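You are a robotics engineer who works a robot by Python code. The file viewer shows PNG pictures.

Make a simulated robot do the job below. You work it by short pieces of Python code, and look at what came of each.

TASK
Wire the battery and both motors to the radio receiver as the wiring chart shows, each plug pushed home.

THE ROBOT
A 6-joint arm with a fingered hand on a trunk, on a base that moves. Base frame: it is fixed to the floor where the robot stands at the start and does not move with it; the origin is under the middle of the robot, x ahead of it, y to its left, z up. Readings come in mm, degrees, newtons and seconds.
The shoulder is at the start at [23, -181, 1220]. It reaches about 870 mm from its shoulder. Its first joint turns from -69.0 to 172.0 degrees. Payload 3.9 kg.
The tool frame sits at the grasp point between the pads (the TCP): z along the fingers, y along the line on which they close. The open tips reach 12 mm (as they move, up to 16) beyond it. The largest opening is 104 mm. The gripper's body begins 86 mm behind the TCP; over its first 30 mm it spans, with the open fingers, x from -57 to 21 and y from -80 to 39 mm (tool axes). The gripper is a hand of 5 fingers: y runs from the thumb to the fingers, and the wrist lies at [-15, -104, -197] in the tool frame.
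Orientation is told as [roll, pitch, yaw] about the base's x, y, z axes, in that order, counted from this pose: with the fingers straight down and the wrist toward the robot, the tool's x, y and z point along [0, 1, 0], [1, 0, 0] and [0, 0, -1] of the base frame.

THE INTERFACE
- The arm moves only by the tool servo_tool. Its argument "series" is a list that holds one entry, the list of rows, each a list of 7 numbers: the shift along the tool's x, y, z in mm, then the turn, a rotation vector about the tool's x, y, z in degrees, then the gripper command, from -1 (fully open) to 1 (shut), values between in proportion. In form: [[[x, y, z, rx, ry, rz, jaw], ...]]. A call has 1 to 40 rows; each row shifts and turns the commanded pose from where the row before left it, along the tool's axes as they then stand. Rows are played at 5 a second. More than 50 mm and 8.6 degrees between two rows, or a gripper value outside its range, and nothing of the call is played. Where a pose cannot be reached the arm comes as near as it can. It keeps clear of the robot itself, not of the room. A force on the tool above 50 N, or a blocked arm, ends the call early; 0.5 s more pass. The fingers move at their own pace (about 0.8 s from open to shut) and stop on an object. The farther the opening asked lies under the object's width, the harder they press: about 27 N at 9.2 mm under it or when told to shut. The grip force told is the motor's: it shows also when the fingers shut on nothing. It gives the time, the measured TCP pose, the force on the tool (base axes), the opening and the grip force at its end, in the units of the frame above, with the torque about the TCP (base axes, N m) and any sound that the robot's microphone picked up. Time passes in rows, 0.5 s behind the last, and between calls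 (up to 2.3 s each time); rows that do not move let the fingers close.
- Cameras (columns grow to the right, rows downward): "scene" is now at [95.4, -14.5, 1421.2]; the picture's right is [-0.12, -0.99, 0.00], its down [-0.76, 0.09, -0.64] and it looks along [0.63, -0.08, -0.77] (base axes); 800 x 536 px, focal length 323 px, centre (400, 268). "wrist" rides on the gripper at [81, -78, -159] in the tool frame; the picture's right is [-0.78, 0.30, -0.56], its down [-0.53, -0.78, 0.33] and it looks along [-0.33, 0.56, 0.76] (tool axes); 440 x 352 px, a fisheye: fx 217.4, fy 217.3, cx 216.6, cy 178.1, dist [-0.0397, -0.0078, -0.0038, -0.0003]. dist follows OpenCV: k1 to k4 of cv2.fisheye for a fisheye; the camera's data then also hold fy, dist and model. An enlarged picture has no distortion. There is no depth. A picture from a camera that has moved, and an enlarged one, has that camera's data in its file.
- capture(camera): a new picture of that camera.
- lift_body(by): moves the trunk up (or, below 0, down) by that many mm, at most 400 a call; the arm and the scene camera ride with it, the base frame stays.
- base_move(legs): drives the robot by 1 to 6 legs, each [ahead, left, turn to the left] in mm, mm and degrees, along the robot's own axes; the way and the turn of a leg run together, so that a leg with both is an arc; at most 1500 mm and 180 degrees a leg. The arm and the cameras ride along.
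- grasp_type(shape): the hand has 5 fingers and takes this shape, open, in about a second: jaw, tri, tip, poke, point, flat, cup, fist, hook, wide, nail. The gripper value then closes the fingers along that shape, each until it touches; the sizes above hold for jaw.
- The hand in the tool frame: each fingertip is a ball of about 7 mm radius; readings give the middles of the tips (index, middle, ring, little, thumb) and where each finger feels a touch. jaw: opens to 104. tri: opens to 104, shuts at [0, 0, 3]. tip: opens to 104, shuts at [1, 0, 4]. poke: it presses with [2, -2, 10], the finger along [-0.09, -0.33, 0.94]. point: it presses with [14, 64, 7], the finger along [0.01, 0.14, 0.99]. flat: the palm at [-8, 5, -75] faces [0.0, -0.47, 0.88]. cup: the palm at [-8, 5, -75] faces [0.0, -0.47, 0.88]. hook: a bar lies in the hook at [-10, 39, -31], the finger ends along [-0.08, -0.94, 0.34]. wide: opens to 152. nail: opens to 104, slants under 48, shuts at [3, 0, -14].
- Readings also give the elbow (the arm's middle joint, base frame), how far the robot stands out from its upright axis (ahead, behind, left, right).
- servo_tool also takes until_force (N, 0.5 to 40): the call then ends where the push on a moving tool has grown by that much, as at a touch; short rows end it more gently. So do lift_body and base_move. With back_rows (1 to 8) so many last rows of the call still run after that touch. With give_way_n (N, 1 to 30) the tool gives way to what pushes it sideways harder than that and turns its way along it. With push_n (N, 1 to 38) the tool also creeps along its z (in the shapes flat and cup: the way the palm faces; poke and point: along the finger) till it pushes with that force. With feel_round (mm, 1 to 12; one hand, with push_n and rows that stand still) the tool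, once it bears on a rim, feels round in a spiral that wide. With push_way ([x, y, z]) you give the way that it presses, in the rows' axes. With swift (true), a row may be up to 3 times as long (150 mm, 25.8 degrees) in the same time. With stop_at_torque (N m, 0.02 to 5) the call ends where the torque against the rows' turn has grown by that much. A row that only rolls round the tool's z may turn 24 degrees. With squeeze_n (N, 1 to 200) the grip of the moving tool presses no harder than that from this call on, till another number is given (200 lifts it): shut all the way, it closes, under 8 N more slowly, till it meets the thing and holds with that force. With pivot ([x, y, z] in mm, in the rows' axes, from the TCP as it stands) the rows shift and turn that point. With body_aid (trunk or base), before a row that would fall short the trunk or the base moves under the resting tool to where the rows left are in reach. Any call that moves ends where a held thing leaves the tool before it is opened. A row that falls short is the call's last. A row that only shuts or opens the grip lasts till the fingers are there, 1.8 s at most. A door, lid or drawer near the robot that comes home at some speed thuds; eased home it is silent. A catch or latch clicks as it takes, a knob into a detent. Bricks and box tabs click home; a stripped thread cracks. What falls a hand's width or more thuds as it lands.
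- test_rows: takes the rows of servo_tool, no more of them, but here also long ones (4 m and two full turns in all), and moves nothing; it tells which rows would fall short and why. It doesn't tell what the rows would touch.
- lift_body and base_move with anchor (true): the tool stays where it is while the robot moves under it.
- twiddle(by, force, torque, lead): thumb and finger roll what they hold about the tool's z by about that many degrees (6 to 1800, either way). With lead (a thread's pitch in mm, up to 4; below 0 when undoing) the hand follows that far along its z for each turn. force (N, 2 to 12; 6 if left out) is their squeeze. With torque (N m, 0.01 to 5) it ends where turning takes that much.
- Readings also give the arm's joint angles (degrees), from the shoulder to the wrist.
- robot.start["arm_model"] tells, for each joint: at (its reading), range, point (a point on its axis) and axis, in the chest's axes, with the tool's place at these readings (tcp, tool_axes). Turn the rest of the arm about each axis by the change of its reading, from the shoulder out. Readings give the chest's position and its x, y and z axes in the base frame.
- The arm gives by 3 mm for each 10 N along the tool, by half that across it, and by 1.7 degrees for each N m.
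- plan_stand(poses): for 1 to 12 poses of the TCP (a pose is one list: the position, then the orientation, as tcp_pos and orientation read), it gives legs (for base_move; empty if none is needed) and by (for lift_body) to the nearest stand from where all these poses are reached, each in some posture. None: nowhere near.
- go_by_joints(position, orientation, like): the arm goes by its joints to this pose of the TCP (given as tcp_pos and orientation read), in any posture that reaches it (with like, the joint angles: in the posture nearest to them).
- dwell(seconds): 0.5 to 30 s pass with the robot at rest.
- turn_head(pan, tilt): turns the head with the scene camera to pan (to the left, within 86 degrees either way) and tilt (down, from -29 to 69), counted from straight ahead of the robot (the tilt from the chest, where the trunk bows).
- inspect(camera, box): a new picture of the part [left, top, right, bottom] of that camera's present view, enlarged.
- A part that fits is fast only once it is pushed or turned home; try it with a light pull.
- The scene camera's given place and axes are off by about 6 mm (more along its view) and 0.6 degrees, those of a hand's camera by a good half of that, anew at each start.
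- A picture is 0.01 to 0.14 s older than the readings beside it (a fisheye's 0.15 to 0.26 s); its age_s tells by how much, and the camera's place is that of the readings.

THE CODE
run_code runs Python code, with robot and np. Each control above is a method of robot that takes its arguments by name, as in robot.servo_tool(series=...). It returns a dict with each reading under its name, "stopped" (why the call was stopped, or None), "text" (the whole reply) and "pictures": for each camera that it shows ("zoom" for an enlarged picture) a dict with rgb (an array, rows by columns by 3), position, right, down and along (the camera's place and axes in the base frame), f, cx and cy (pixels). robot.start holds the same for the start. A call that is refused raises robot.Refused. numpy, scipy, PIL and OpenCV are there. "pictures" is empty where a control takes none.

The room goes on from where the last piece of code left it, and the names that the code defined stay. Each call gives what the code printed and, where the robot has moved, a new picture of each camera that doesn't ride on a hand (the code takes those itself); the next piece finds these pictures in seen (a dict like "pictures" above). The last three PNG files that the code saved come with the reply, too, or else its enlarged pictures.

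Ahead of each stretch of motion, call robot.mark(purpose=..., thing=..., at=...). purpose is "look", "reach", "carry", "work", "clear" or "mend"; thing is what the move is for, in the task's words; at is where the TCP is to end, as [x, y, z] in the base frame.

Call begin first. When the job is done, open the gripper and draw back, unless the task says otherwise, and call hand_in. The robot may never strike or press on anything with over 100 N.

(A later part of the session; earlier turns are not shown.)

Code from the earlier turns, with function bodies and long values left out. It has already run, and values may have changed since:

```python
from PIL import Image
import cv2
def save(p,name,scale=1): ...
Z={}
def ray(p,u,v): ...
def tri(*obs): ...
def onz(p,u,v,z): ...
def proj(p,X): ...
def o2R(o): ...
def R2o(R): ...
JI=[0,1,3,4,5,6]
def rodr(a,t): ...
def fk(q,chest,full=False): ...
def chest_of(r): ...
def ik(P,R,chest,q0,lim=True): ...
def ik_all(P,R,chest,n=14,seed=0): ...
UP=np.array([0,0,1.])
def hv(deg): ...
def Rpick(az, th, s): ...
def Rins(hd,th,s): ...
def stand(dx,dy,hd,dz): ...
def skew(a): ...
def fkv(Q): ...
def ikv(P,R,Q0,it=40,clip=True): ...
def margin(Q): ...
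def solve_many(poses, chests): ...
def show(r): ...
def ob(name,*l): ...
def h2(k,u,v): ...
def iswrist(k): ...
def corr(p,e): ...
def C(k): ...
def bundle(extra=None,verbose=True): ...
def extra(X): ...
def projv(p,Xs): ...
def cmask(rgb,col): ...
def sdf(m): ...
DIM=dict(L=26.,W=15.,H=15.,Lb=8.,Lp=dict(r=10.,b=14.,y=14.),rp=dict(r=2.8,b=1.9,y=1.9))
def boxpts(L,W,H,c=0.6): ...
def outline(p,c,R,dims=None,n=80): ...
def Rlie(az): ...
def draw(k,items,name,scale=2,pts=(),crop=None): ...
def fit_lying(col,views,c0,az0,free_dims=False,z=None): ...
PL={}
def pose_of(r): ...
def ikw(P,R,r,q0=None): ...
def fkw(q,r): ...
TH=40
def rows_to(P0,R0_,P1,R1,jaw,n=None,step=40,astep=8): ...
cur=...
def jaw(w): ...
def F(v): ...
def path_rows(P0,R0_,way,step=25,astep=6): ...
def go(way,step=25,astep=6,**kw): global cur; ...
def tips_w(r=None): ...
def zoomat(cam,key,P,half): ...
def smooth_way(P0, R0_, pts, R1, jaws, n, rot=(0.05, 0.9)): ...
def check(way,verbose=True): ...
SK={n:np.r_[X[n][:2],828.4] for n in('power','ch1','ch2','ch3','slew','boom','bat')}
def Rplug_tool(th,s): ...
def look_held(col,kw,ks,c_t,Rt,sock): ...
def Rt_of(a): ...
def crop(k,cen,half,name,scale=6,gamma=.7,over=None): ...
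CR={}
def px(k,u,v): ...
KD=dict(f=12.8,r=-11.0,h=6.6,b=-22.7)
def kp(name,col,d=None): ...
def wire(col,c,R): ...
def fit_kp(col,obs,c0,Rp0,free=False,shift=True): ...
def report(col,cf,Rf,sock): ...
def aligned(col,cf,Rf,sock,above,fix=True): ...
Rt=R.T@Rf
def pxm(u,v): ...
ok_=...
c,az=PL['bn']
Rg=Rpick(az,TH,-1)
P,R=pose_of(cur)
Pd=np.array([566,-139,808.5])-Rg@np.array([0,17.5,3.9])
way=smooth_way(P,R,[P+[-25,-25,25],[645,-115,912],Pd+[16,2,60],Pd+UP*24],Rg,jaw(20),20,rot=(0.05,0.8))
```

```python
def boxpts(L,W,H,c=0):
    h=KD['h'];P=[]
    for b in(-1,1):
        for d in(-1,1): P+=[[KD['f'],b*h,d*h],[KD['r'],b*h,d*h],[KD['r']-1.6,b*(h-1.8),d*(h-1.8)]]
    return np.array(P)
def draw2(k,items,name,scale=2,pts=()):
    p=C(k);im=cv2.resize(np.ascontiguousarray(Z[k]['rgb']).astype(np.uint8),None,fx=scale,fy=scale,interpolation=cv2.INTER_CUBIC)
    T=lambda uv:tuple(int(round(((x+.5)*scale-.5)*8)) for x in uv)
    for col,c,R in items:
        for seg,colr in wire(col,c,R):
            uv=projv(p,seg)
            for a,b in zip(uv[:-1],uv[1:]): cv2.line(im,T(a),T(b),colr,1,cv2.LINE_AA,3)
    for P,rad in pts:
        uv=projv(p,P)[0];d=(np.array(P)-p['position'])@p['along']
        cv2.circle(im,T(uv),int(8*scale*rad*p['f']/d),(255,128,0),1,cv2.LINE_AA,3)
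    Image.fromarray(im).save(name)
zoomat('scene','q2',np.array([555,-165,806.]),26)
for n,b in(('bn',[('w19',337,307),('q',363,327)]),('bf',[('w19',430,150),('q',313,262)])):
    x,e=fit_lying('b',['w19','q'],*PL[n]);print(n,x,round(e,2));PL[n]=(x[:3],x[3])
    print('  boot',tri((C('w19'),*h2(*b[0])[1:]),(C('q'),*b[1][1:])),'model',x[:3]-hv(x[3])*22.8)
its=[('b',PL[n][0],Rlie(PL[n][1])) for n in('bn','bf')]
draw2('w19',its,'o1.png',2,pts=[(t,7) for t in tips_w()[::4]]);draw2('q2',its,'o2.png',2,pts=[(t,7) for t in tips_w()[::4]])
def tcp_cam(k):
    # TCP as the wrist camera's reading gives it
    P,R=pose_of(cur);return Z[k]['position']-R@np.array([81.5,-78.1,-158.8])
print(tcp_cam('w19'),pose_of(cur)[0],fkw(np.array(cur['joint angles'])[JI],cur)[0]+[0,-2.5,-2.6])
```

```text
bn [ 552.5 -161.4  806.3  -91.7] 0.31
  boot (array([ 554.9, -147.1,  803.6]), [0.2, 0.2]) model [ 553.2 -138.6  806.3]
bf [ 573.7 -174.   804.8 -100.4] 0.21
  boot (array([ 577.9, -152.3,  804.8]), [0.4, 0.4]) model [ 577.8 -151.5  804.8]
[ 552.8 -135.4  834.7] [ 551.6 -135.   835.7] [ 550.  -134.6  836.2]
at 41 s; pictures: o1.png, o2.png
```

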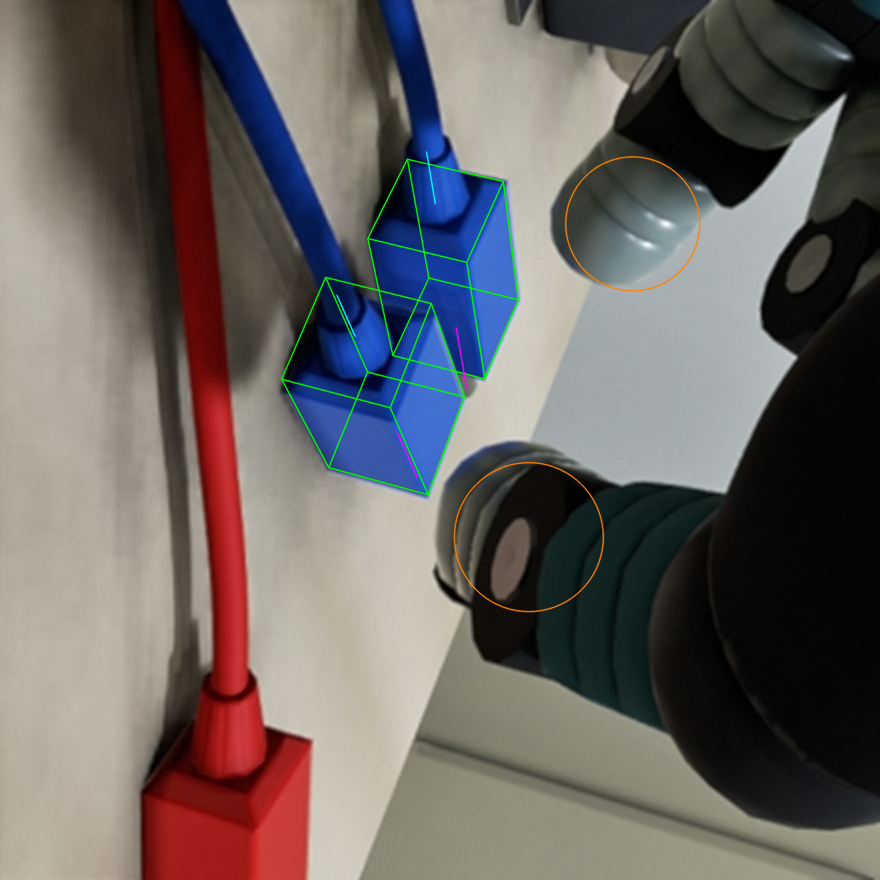

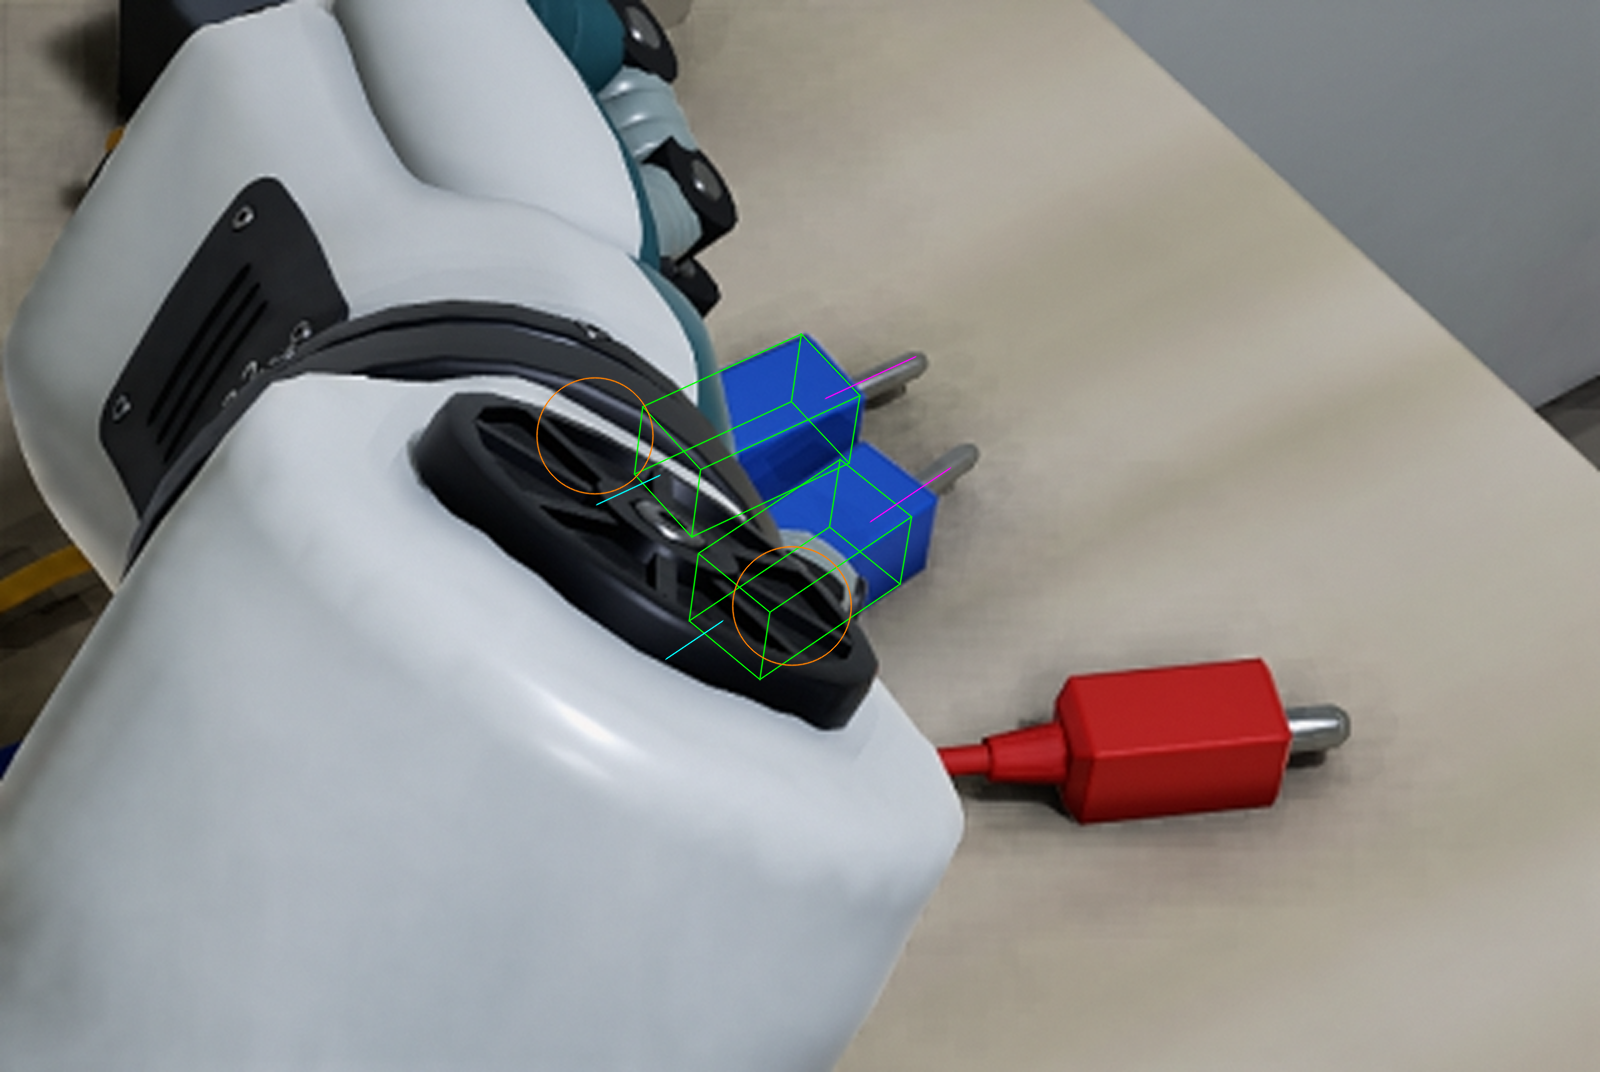

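```python
for n,t,b in(('bn',(977,449),(363,327)),('bf',(927,357),(313,262)),('rf',(1349,722),None)):
    T_=onz(C('q2'),*h2('q2',*t)[1:],806.6);B_=onz(C('q'),*b,806.6) if b else onz(C('q2'),*h2('q2',990,757)[1:],806.6)
    d=T_-B_;az=np.degrees(np.arctan2(d[1],d[0]));c_=(T_-hv(az)*(12.8+DIM['Lp'][n[0]])+B_+hv(az)*22.8)/2
    print(n,T_,B_,np.linalg.norm(d).round(1),az.round(1),c_);PL[n]=(c_,az)
its=[('b',PL[n][0],Rlie(PL[n][1])) for n in('bn','bf')]+[('r',PL['rf'][0],Rlie(PL['rf'][1]))]
draw2('w19',its,'o1.png',2,pts=[(t,7) for t in tips_w()[::4]]);draw2('q2',its,'o2.png',1)
```

```text
bn [ 551.5 -193.3  806.6] [ 553.1 -145.   806.6] 48.3 -91.9 [ 552.4 -167.   806.6]
bf [ 566.6 -200.3  806.6] [ 576.4 -151.1  806.6] 50.2 -101.3 [ 571.9 -173.5  806.6]
rf [ 490.4 -193.9  806.6] [ 515.8 -156.7  806.6] 45.0 -124.3 [ 503.  -175.5  806.6]
at 41 s; pictures: o1.png, o2.png
```

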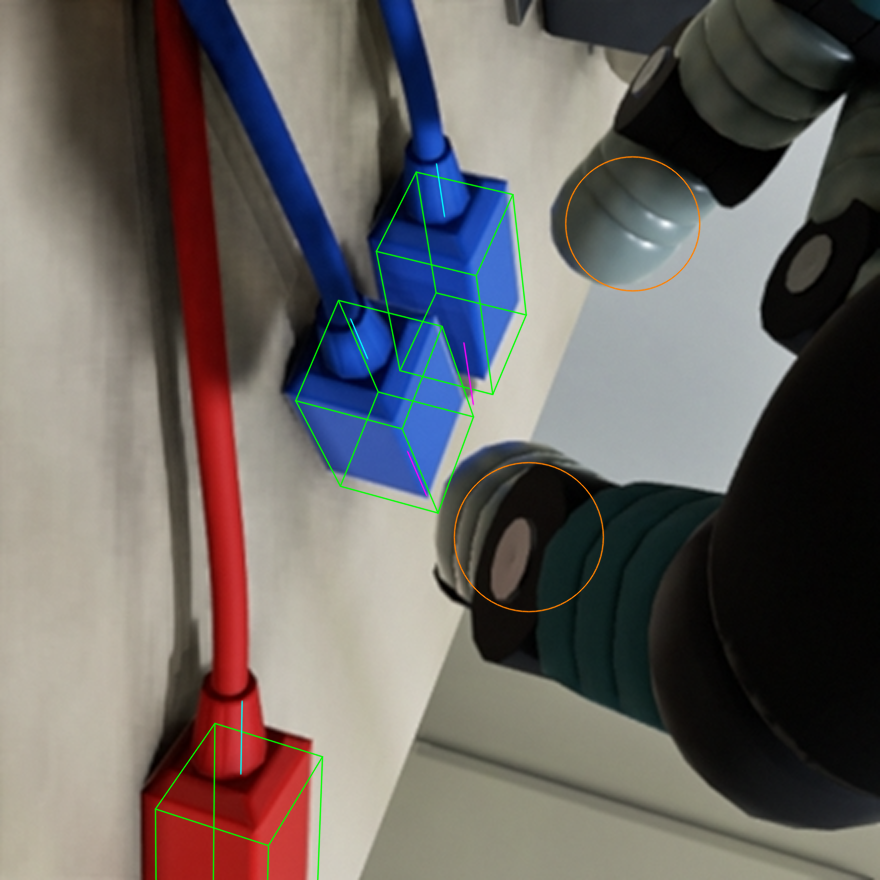

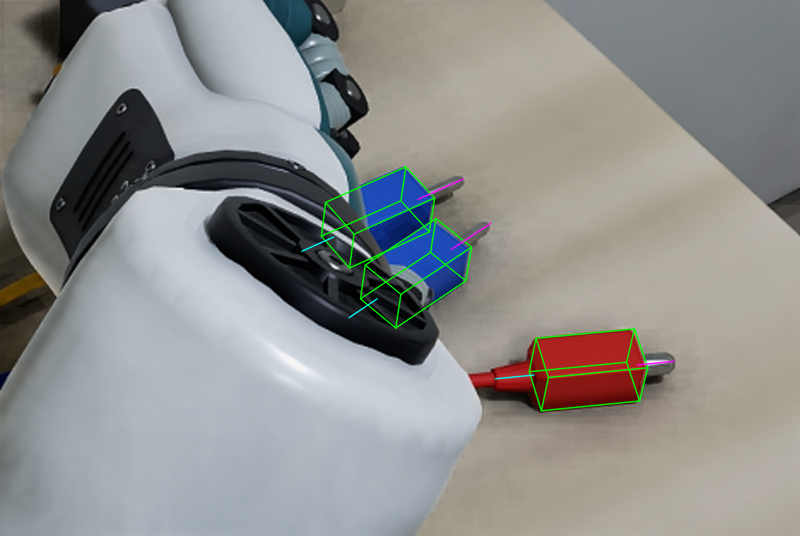

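```python
P,R=pose_of(cur)
go([(P+[-2.3,-2,-14],R,jaw(20),1),(P+[-2.3,-2,-23.3],R,jaw(20),3)],until_force=3)
print(tips_w()[::4])
c,az=PL['bn']
zoomat('wrist','w20',c+UP*3,40)
draw2('w20',its[:2],'o1.png',2,pts=[(t,7) for t in tips_w()[::4]])
print(tcp_cam('w20'),pose_of(cur)[0],fkw(np.array(cur['joint angles'])[JI],cur)[0]+[0,-2.5,-2.6])
```

```text
stopped None | t 42.3 | tcp_pos [549.8, -138.8, 811.7] | orientation [-49.8, -0.1, -2.9] | contact_force [0.6, -0.9, -0.1] | torque [0.0, -0.02, -0.04] | width 16.8 | grasp_force 0.0 | joint angles [-7.1, 23.9, 0.0, 103.7, -28.4, -60.7, 3.4] | 
{"joints allow a turn about the tool's z of": [160.0, -110.0]}
 err [ 0.5 -1.8 -0.7] [-0.  -0.1  0. ] tips [-0.4, 17.4, 3.8] [-0.4, -17.7, 3.0]
[array([ 567. , -142.8,  809.6]), array([ 532. , -140.5,  810. ])]
[ 549.6 -137.8  811.7] [ 549.8 -138.8  811.7] [ 546.6 -138.5  812.1]
at 42 s; pictures: scene, o1.png
```

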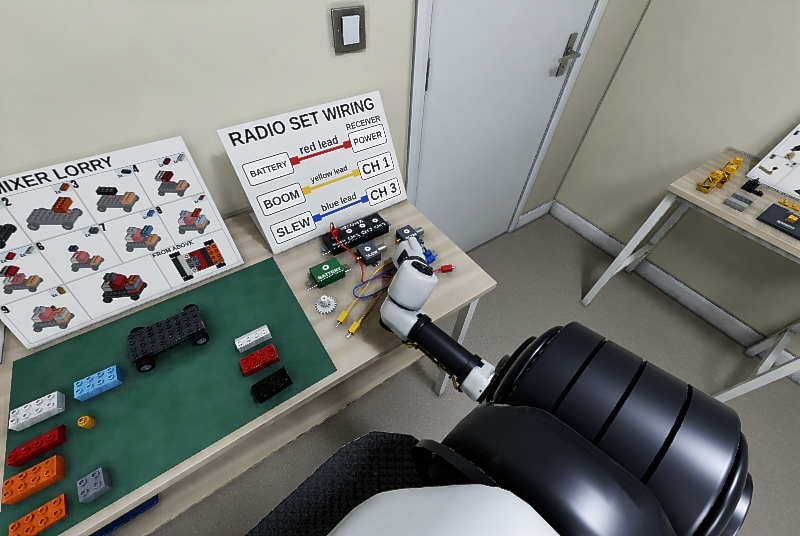

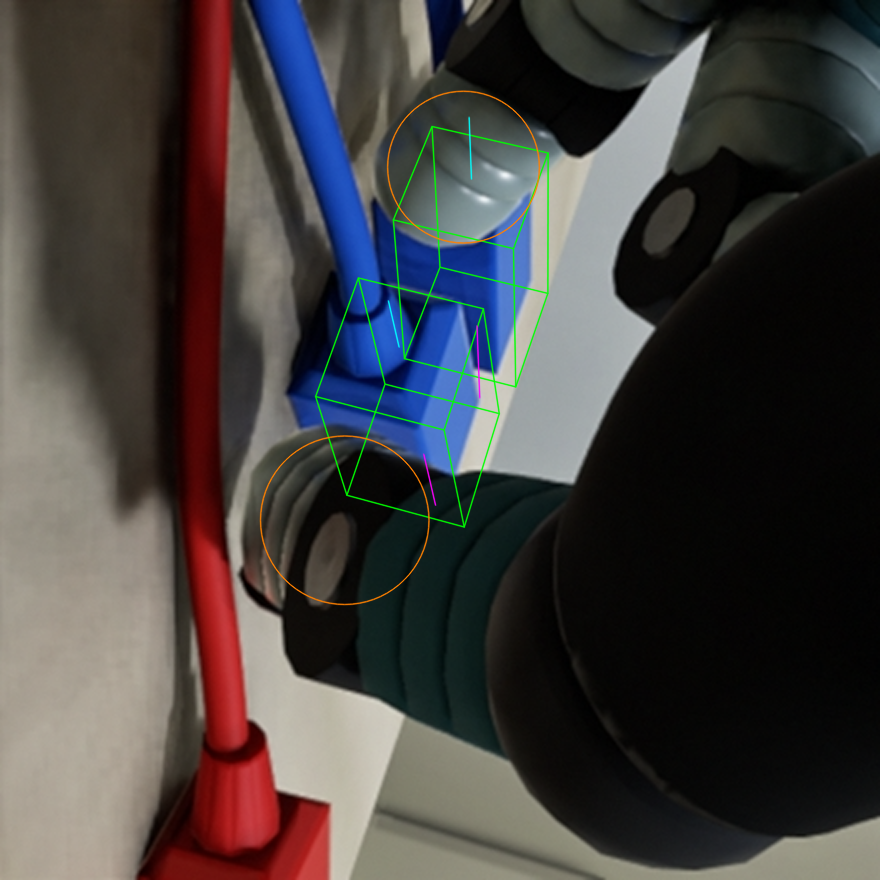

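```python
P,R=pose_of(cur)
go([(P+[1.8,-7,-1],R,jaw(20),1),(P+[1.3,-22.5,-1],R,jaw(20),3),(P+[1.3,-22.5,-5],R,jaw(20),4)],until_force=2.5)
print(tips_w()[::4])
zoomat('wrist','w21',c+UP*3,40)
draw2('w21',its[:1],'o1.png',2,pts=[(t,7) for t in tips_w()[::4]])
zoomat('scene','q3',np.array([555,-170,806.]),26);draw2('q3',its[:2],'o2.png',1,pts=[(t,7) for t in tips_w()[::4]])
```

```text
stopped stopped in row 8: the force on the tool changed by as much as was asked; the commanded pose now lies on the row's line, as far along as the tool got | t 44.5 | tcp_pos [550.3, -161.3, 809.9] | orientation [-49.9, 0.0, -2.9] | contact_force [0.1, -0.8, 1.4] | torque [0.02, -0.01, 0.01] | width 21.4 | grasp_force 0.2 | joint angles [-7.3, 27.9, 0.0, 101.8, -25.6, -59.3, 5.4] | 
{'touch': [[3.4, 18.7, 13.1], None, None, None, [3.3, -21.2, 11.3]], "joints allow a turn about the tool's z of": [160.0, -120.0], 'stopped in row 8': "the force on the tool changed by as much as was asked; the commanded pose now lies on the row's line, as far along as the tool got"}
 err [-0.8  0.   3.2] [-0.1  0.1 -0. ] tips [-0.4, 17.4, 3.8] [0.5, -17.7, 2.3]
[array([ 567.5, -165.3,  807.8]), array([ 532.5, -161.8,  808. ])]
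at 45 s; pictures: scene, o1.png, o2.png
```

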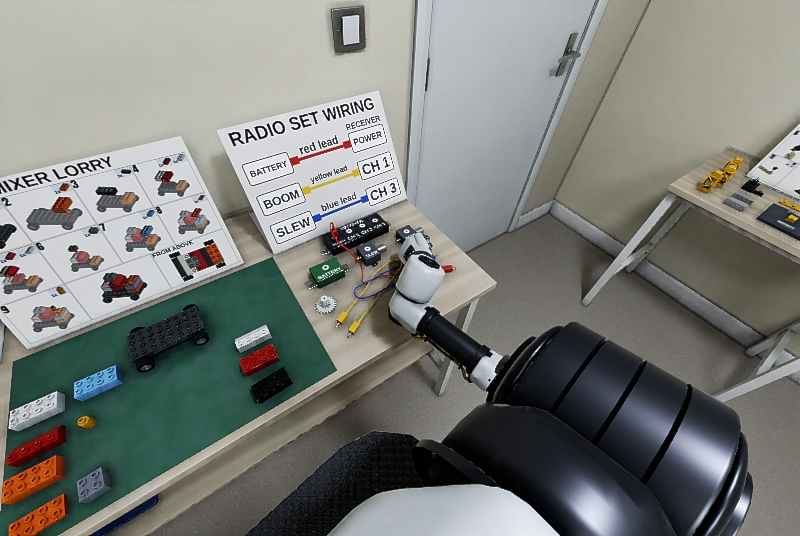

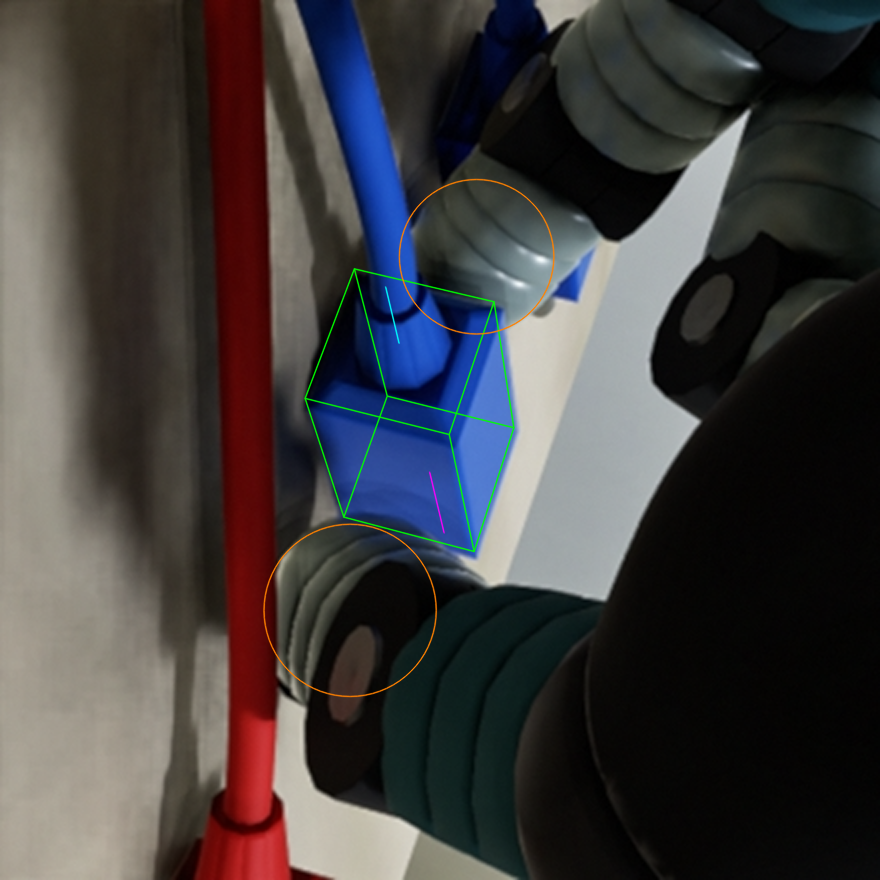

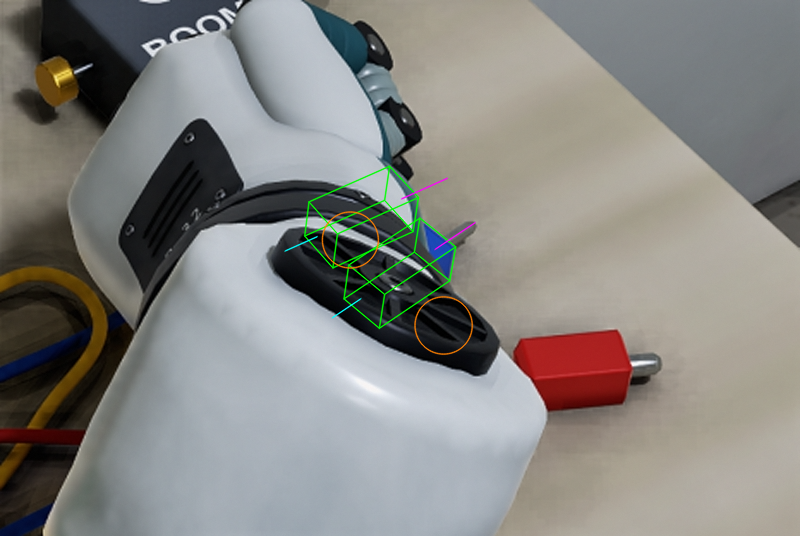

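```python
P,R=pose_of(cur)
go([(P+[1.5,0,0.4],R,1,1),(P+[1.5,0,0.4],R,1,2)])
zoomat('wrist','w22',c+UP*3,40)
draw2('w22',its[:1],'o1.png',2)
P,R=pose_of(cur)
c_t=np.array([2.5,-1.2,5.5]);a_t=Rplug_tool(TH,-1);Rt=Rt_of(a_t)
Ri=Rins(80,TH,-1)
Phov=SK['ch3']+UP*10-Ri@(c_t+a_t*27.2)
way=smooth_way(P,R,[P+[3,3,42],[645,-150,912],Phov+[-14,-2,30],Phov],Ri,1,20,rot=(0.22,0.92))
check(way)
```

```text
stopped None | t 45.7 | tcp_pos [552.6, -160.3, 809.9] | orientation [-49.9, -0.1, -2.9] | contact_force [1.1, 0.3, 1.6] | torque [-0.02, -0.02, 0.0] | width 7.1 | grasp_force 27.1 | joint angles [-6.9, 27.7, 0.0, 101.5, -25.7, -59.2, 5.2] | 
{'mean force': [0.53, -0.15, 2.45], 'touch': [[0.9, 4.3, 5.3], None, None, None, [0.0, -7.9, 3.1]], "joints allow a turn about the tool's z of": [160.0, -120.0]}
 err [ 0.8  1.  -0.4] [-0.  -0.1  0. ] tips [0.6, 9.8, 3.4] [0.2, -13.0, 1.8]
[[ 552. -160.  816.   -7.   28.  101.  -25.  -59.    5.    0.  828.]
 [ 551. -159.  834.   -7.   29.  105.  -23.  -62.    4.    0.  845.]
 [ 557. -157.  856.   -5.   33.  109.  -16.  -67.    4.    0.  879.]
 [ 577. -154.  880.   -2.   43.  111.    4.  -72.   10.    0.  942.]
 [ 611. -152.  901.    6.   48.  108.   21.  -73.   12.    0.  997.]
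 [ 651. -150.  913.   17.   47.   98.   35.  -73.    9.    0. 1038.]
 [ 690. -150.  914.   28.   44.   85.   45.  -73.    5.    0. 1059.]
 [ 718. -150.  905.   37.   42.   69.   55.  -71.   -1.    0. 1062.]
 [ 733. -149.  889.   47.   41.   49.   66.  -70.  -10.    0. 1049.]
 [ 739. -148.  874.   58.   40.   27.   71.  -70.  -21.    8. 1030.]]
[ 741. -148.  868.   55.   39.   30.   72.  -70.  -20.   15. 1025.]
max row 21.2 6.4 margin 25.0 max dq 18.0
would fall short: row 20 (row 20: the arm is stretched; short by 8.0 mm and 0.0 degrees; the last pose is in reach with the trunk moved by -150.0 mm; with body_aid the robot looks for a place from which the rows are in reach)
at 46 s; pictures: scene, o1.png
```

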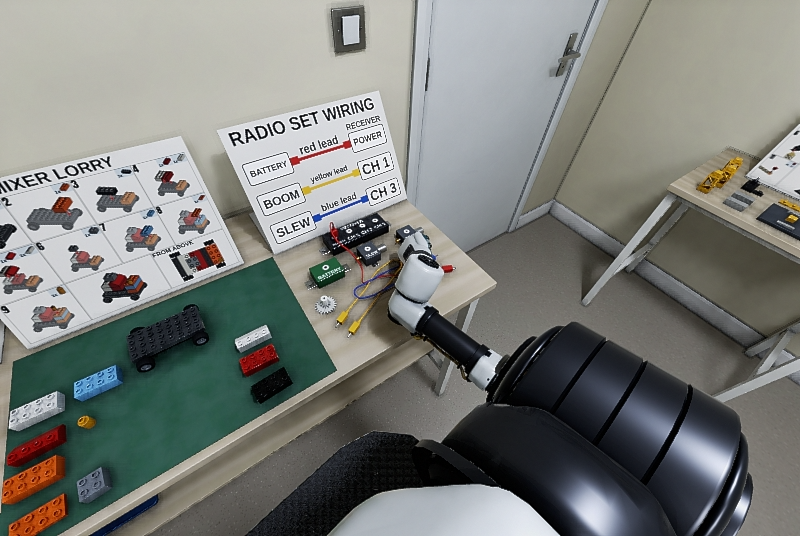

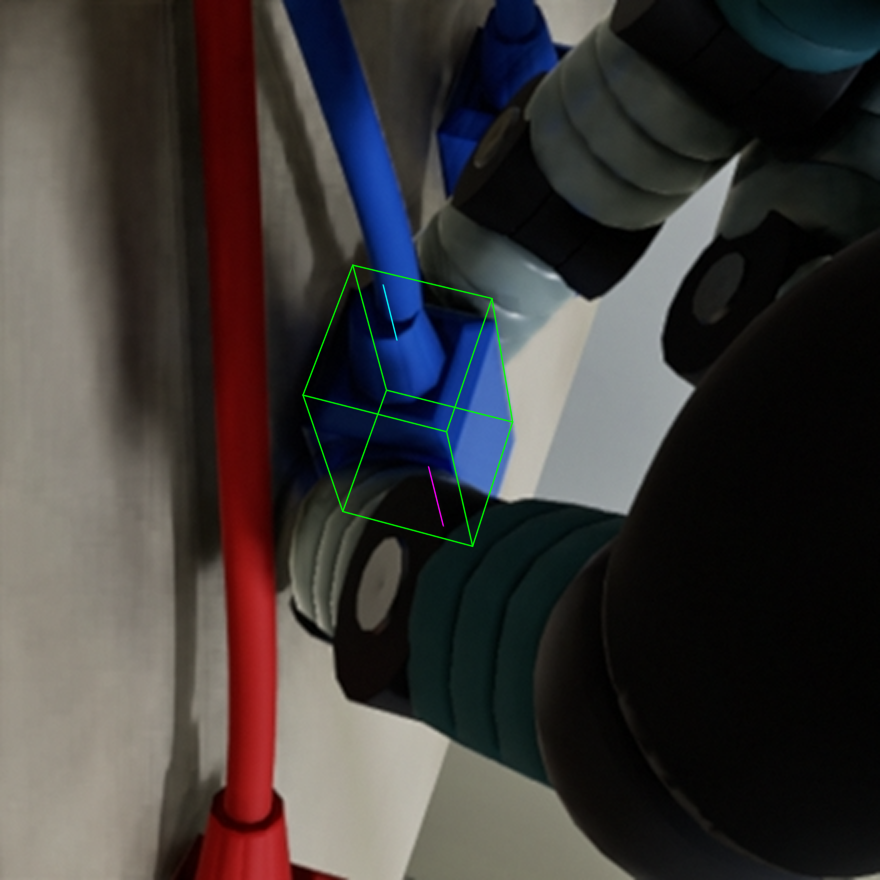

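```python
for hd in(35,45,55,62,70):
    Ri=Rins(hd,TH,-1);Pf=SK['ch3']-UP*20-Ri@(c_t+a_t*27.2)
    print(hd,ikw(Pf,Ri,cur,[30,35,70,50,-60,10]))
Ri=Rins(55,TH,-1)
Phov=SK['ch3']+UP*10-Ri@(c_t+a_t*27.2)
way=smooth_way(P,R,[P+[3,3,42],[645,-150,912],Phov+[-14,-2,30],Phov],Ri,1,20,rot=(0.22,0.92))
check(way)
```

```text
35 (array([ 19.8,  34.2,  76.2,  25.7, -43.6,  63.2]), np.float64(3.195157615514604e-13))
45 (array([ 22.4,  37.5,  72.4,  42.9, -43.6,  44.6]), np.float64(2.9028144158141983e-13))
55 (array([ 27.6,  39.5,  65.1,  58.9, -47.3,  24.2]), np.float64(2.3827736226805193e-13))
62 (array([ 33.5,  40. ,  56.8,  67.5, -52.1,   9.7]), np.float64(2.7455334930392847e-13))
70 (array([ 44.3,  39.3,  41.2,  72.9, -59.2,  -8.1]), np.float64(3.851616674133928e-13))
[[ 552. -160.  816.   -7.   28.  101.  -25.  -59.    5.    0.  828.]
 [ 551. -159.  834.   -7.   29.  105.  -23.  -62.    4.    0.  845.]
 [ 557. -157.  855.   -5.   33.  108.  -17.  -67.    5.    0.  877.]
 [ 577. -154.  879.   -2.   40.  111.   -2.  -72.   13.    0.  936.]
 [ 610. -152.  900.    5.   44.  108.   11.  -73.   20.    0.  989.]
 [ 650. -150.  913.   14.   44.  102.   22.  -72.   23.    0. 1028.]
 [ 688. -150.  914.   21.   43.   92.   30.  -68.   26.    0. 1050.]
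 [ 716. -149.  904.   25.   42.   83.   39.  -63.   28.    0. 1055.]
 [ 731. -149.  889.   26.   42.   76.   49.  -56.   30.    0. 1046.]
 [ 737. -148.  874.   26.   42.   71.   58.  -50.   30.    0. 1030.]]
[ 738. -147.  868.   27.   42.   70.   58.  -50.   29.    0. 1025.]
max row 21.0 6.7 margin 33.0 max dq 8.0
every row is in reach
at 46 s; pictures: scene
```

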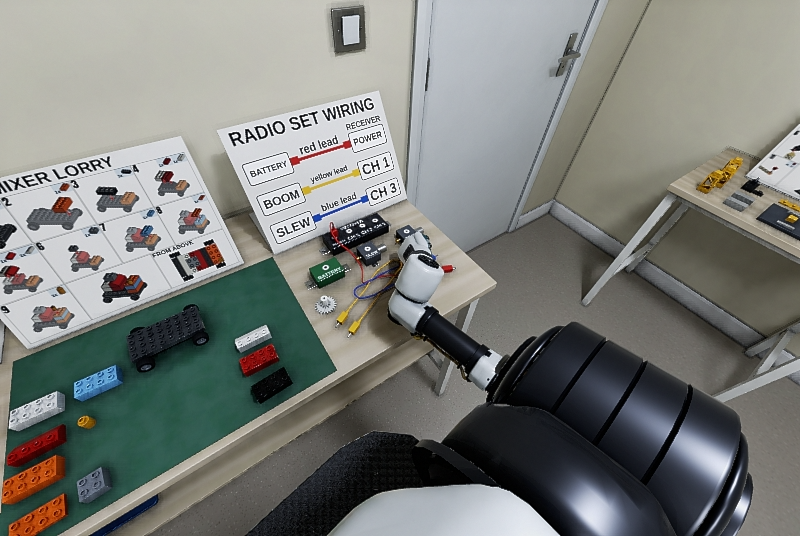

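```python
Ri=Rins(60,TH,-1)
Phov=SK['ch3']+UP*10-Ri@(c_t+a_t*27.2)
way=smooth_way(P,R,[P+[3,3,42],[645,-150,912],Phov+[-14,-2,30],Phov],Ri,1,20,rot=(0.22,0.92))
robot.mark(purpose='carry',thing='blue lead plug to CH 3',at=F(Phov-UP*24))
go(way)
NV=[30]
def look(col,sock,off=6,half=100):
    NV[0]+=1;kw,ks='w%d'%NV[0],'s%d'%NV[0]
    P,R=pose_of(cur);cw=P+R@c_t
    zoomat('wrist',kw,cw,40);zoomat('scene',ks,cw-UP*10,26)
    crop(kw,cw+UP*5,90,'o1.png',5);crop(ks,cw-UP*off,half,'o2.png',5)
    print(kw,ks,'socket at',(projv(C(ks),SK[sock])[0]-CR[ks][:2]+.5)*5-.5)
    return kw,ks,cw
kw,ks,cw=look('b','ch3',10,110)
```

```text
stopped None | t 50.9 | tcp_pos [738.4, -148.7, 870.1] | orientation [40.0, -0.2, -30.3] | contact_force [1.2, 0.4, -0.4] | torque [0.01, -0.03, 0.0] | width 7.8 | grasp_force 12.0 | joint angles [28.6, 42.6, 0.0, 68.6, 63.2, -52.4, 22.1] | 
{'touch': [[0.9, 4.9, 3.5], None, None, None, [1.0, -8.1, 3.4]], "joints allow a turn about the tool's z of": [80.0, -30.0]}
 err [-0.3 -1.3  1.9] [-0.1 -0.2 -0.3] tips [1.3, 7.5, 4.3] [1.0, -12.4, 1.8]
w31 s31 socket at [543.8 986. ]
at 51 s; pictures: scene, o1.png, o2.png
```

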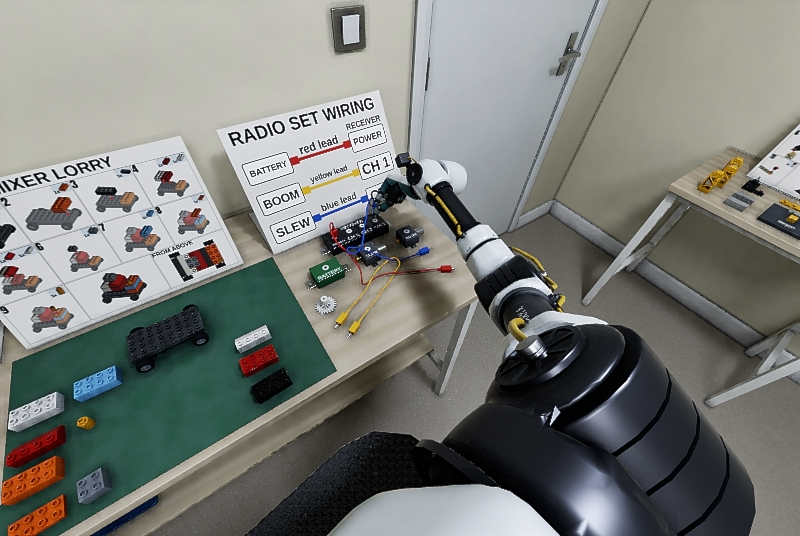

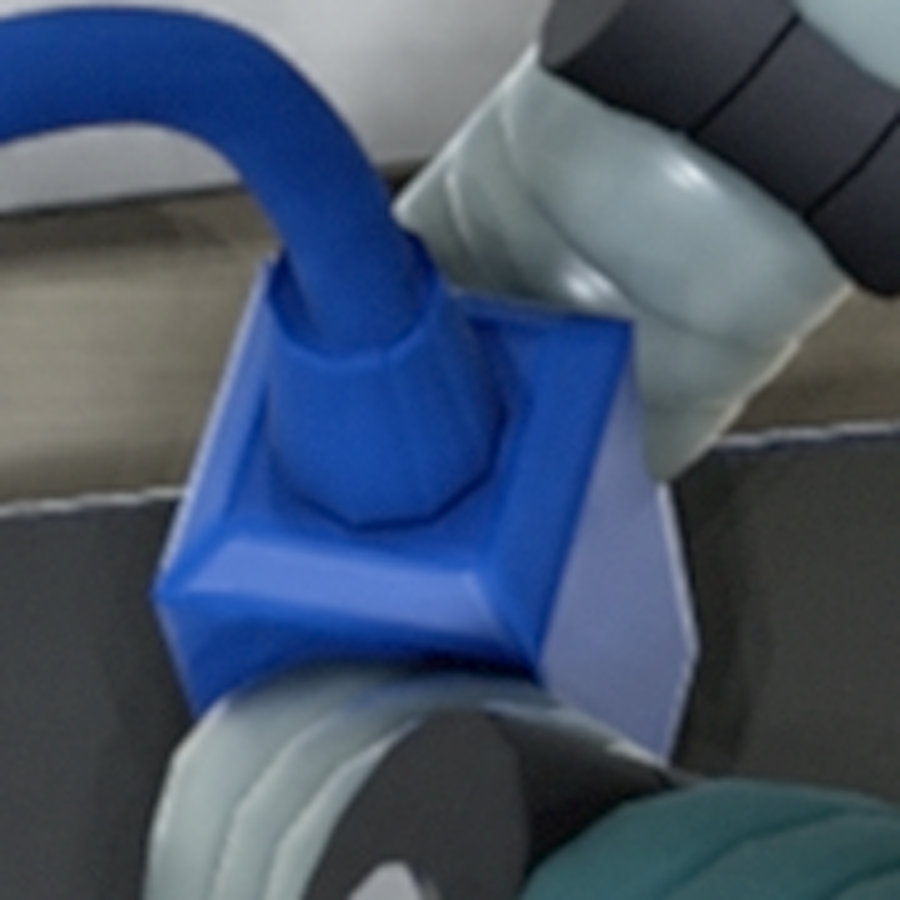

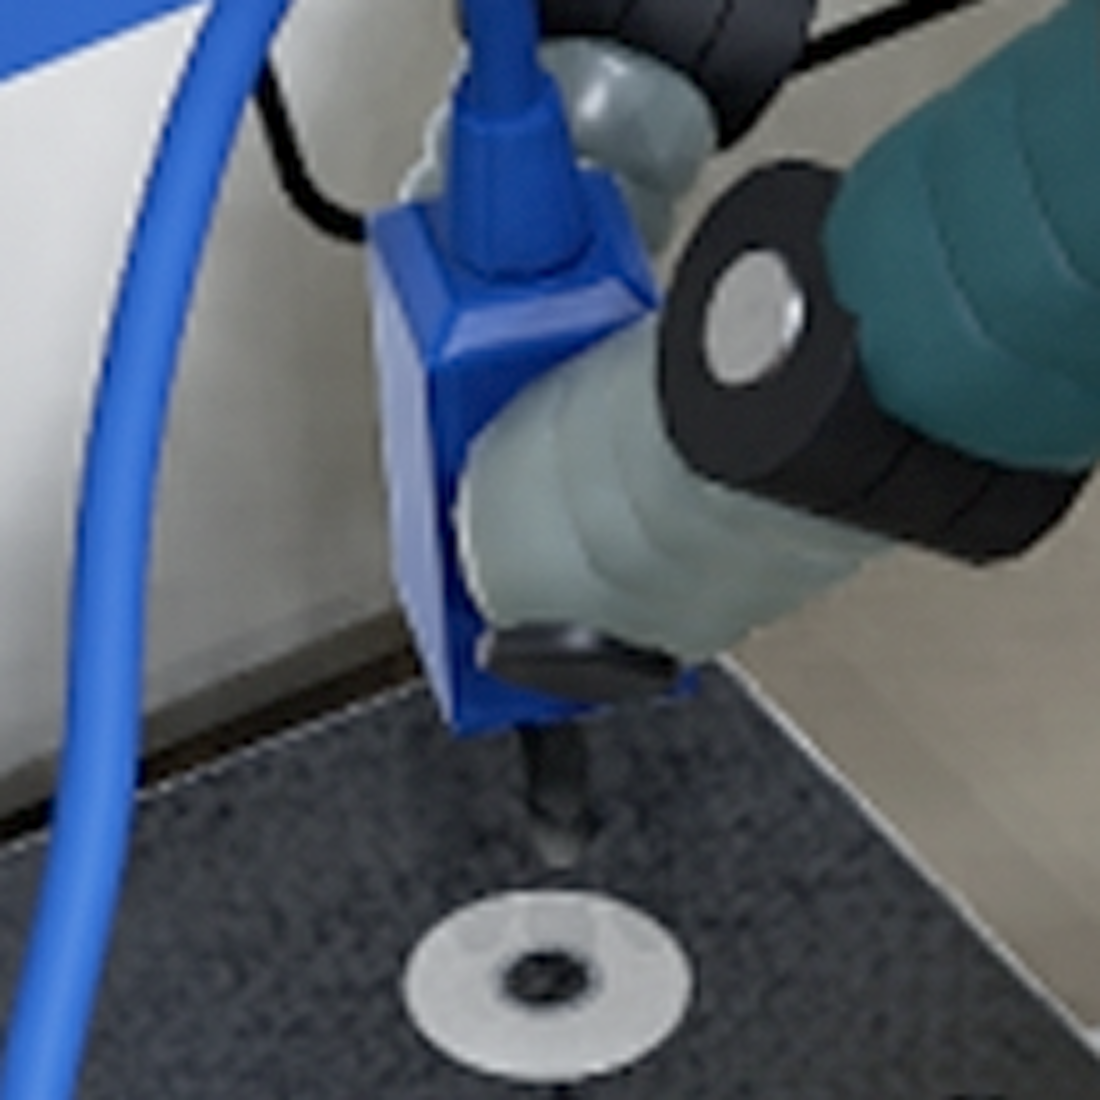

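```python
DIM['rp']=dict(r=2.8,b=1.7,y=1.7)
obs=[(n,px(kw,u,v)) for n,u,v in[('r+-',267,259),('r++',633,320),('r-+',538,664),('r--',153,597),('f++',697,650),('boot',358,288)]]
obs+=[(n,px(ks,u,v)) for n,u,v in[('r+-',366,217),('r--',432,370),('r-+',660,310),('r++',606,168),('f--',456,733),('f-+',700,682),('f+-',394,585),('boot',505,98),('ball',561,838)]]
P,R=pose_of(cur)
cf,Rf=fit_kp('b',obs,cw,R@Rt);report('b',cf,Rf,'ch3')
print(onz(C(ks),*px(ks,547,985)[1:],828.4)-SK['ch3'])
crop(kw,cw+UP*5,90,'o1.png',5,over=wire('b',cf,Rf));crop(ks,cw-UP*10,110,'o2.png',5,over=wire('b',cf,Rf))
print(tcp_cam(kw),pose_of(cur)[0],fkw(np.array(cur['joint angles'])[JI],cur)[0]+[0,-2.5,-2.6],Phov)
```

```text
fit [ 739.59 -141.71  865.47   -1.44    1.14    4.14   -1.68   -0.27   -0.49] rms 1.03 worst 2.5 sd [0.91 0.73 0.94 0.3  0.3  0.47]
tip [ 739.16 -142.46  838.28] to socket [ 1.23  0.42 -9.88] axis [-0.02 -0.03 -1.  ] tilt 1.8 in tool [ 2.11 -2.52  7.8 ] [-0.67 -0.    0.75]
[-0.1 -0.2  0. ]
[ 738.7 -146.5  867.9] [ 738.4 -148.7  870.1] [ 739.2 -145.9  871. ] [ 738.7 -147.4  868.2]
at 51 s; pictures: o1.png, o2.png
```

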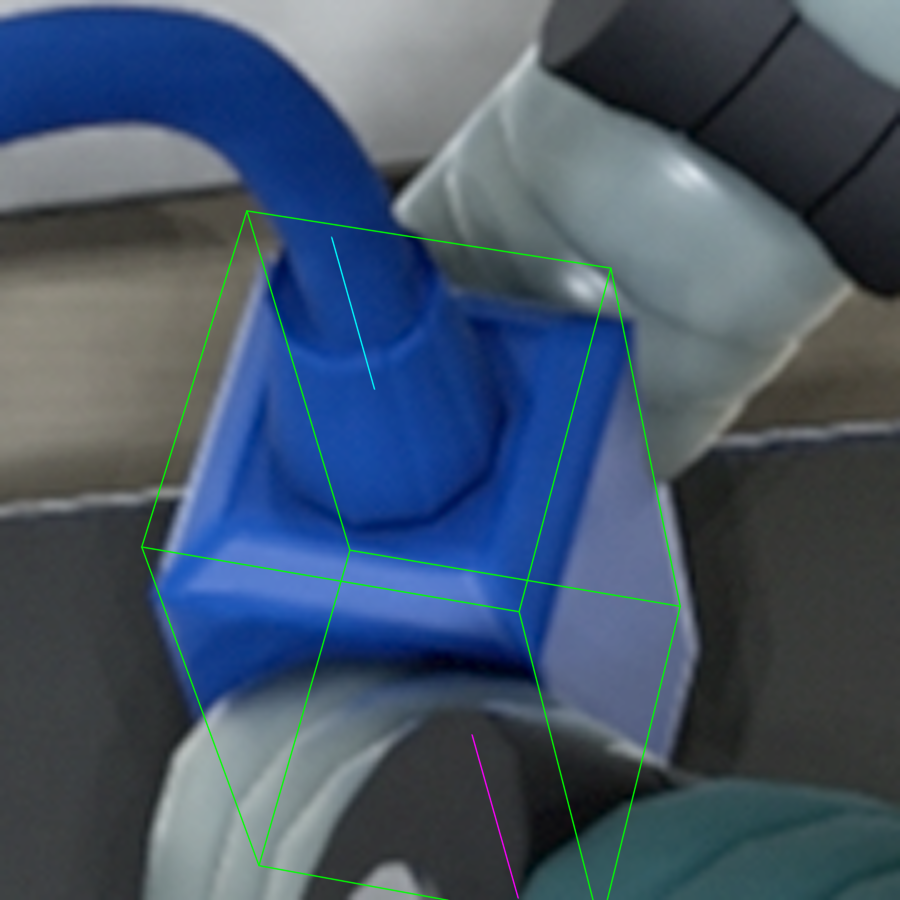

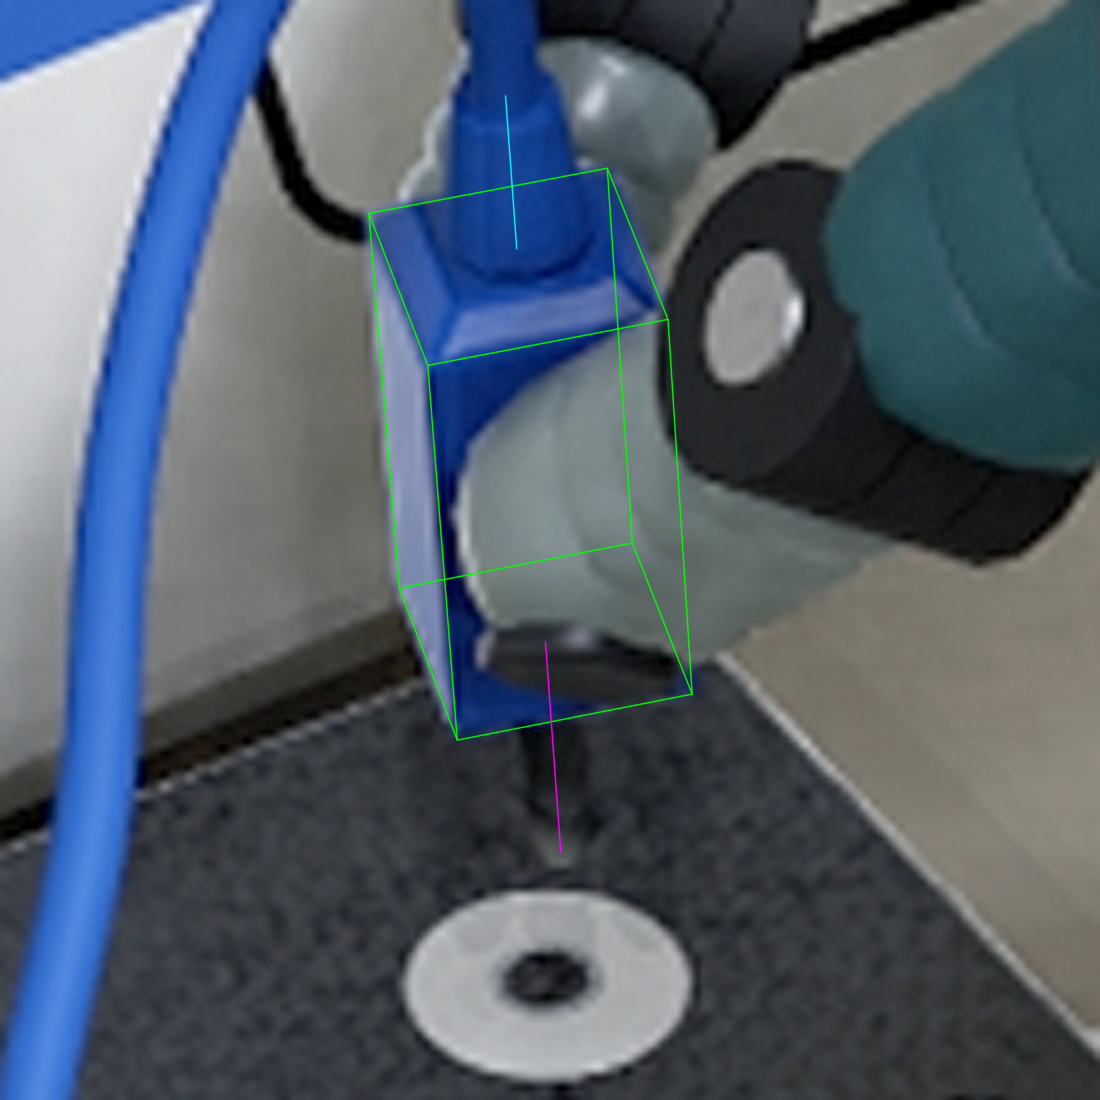

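```python
zoomat('wrist','w31b',SK['ch2']+[-8,0,0],55)
draw2('w31b',[],'o1.png',2,pts=[(SK[n],7.5) for n in('ch1','ch2','ch3')]+[(SK[n],1) for n in('ch1','ch2','ch3')])
Z['s31b']=robot.inspect(camera='scene',box=[305,195,465,302])['pictures']['zoom'];save(Z['s31b'],'o2.png',2)
```

```text
at 51 s; pictures: o1.png, o2.png
```

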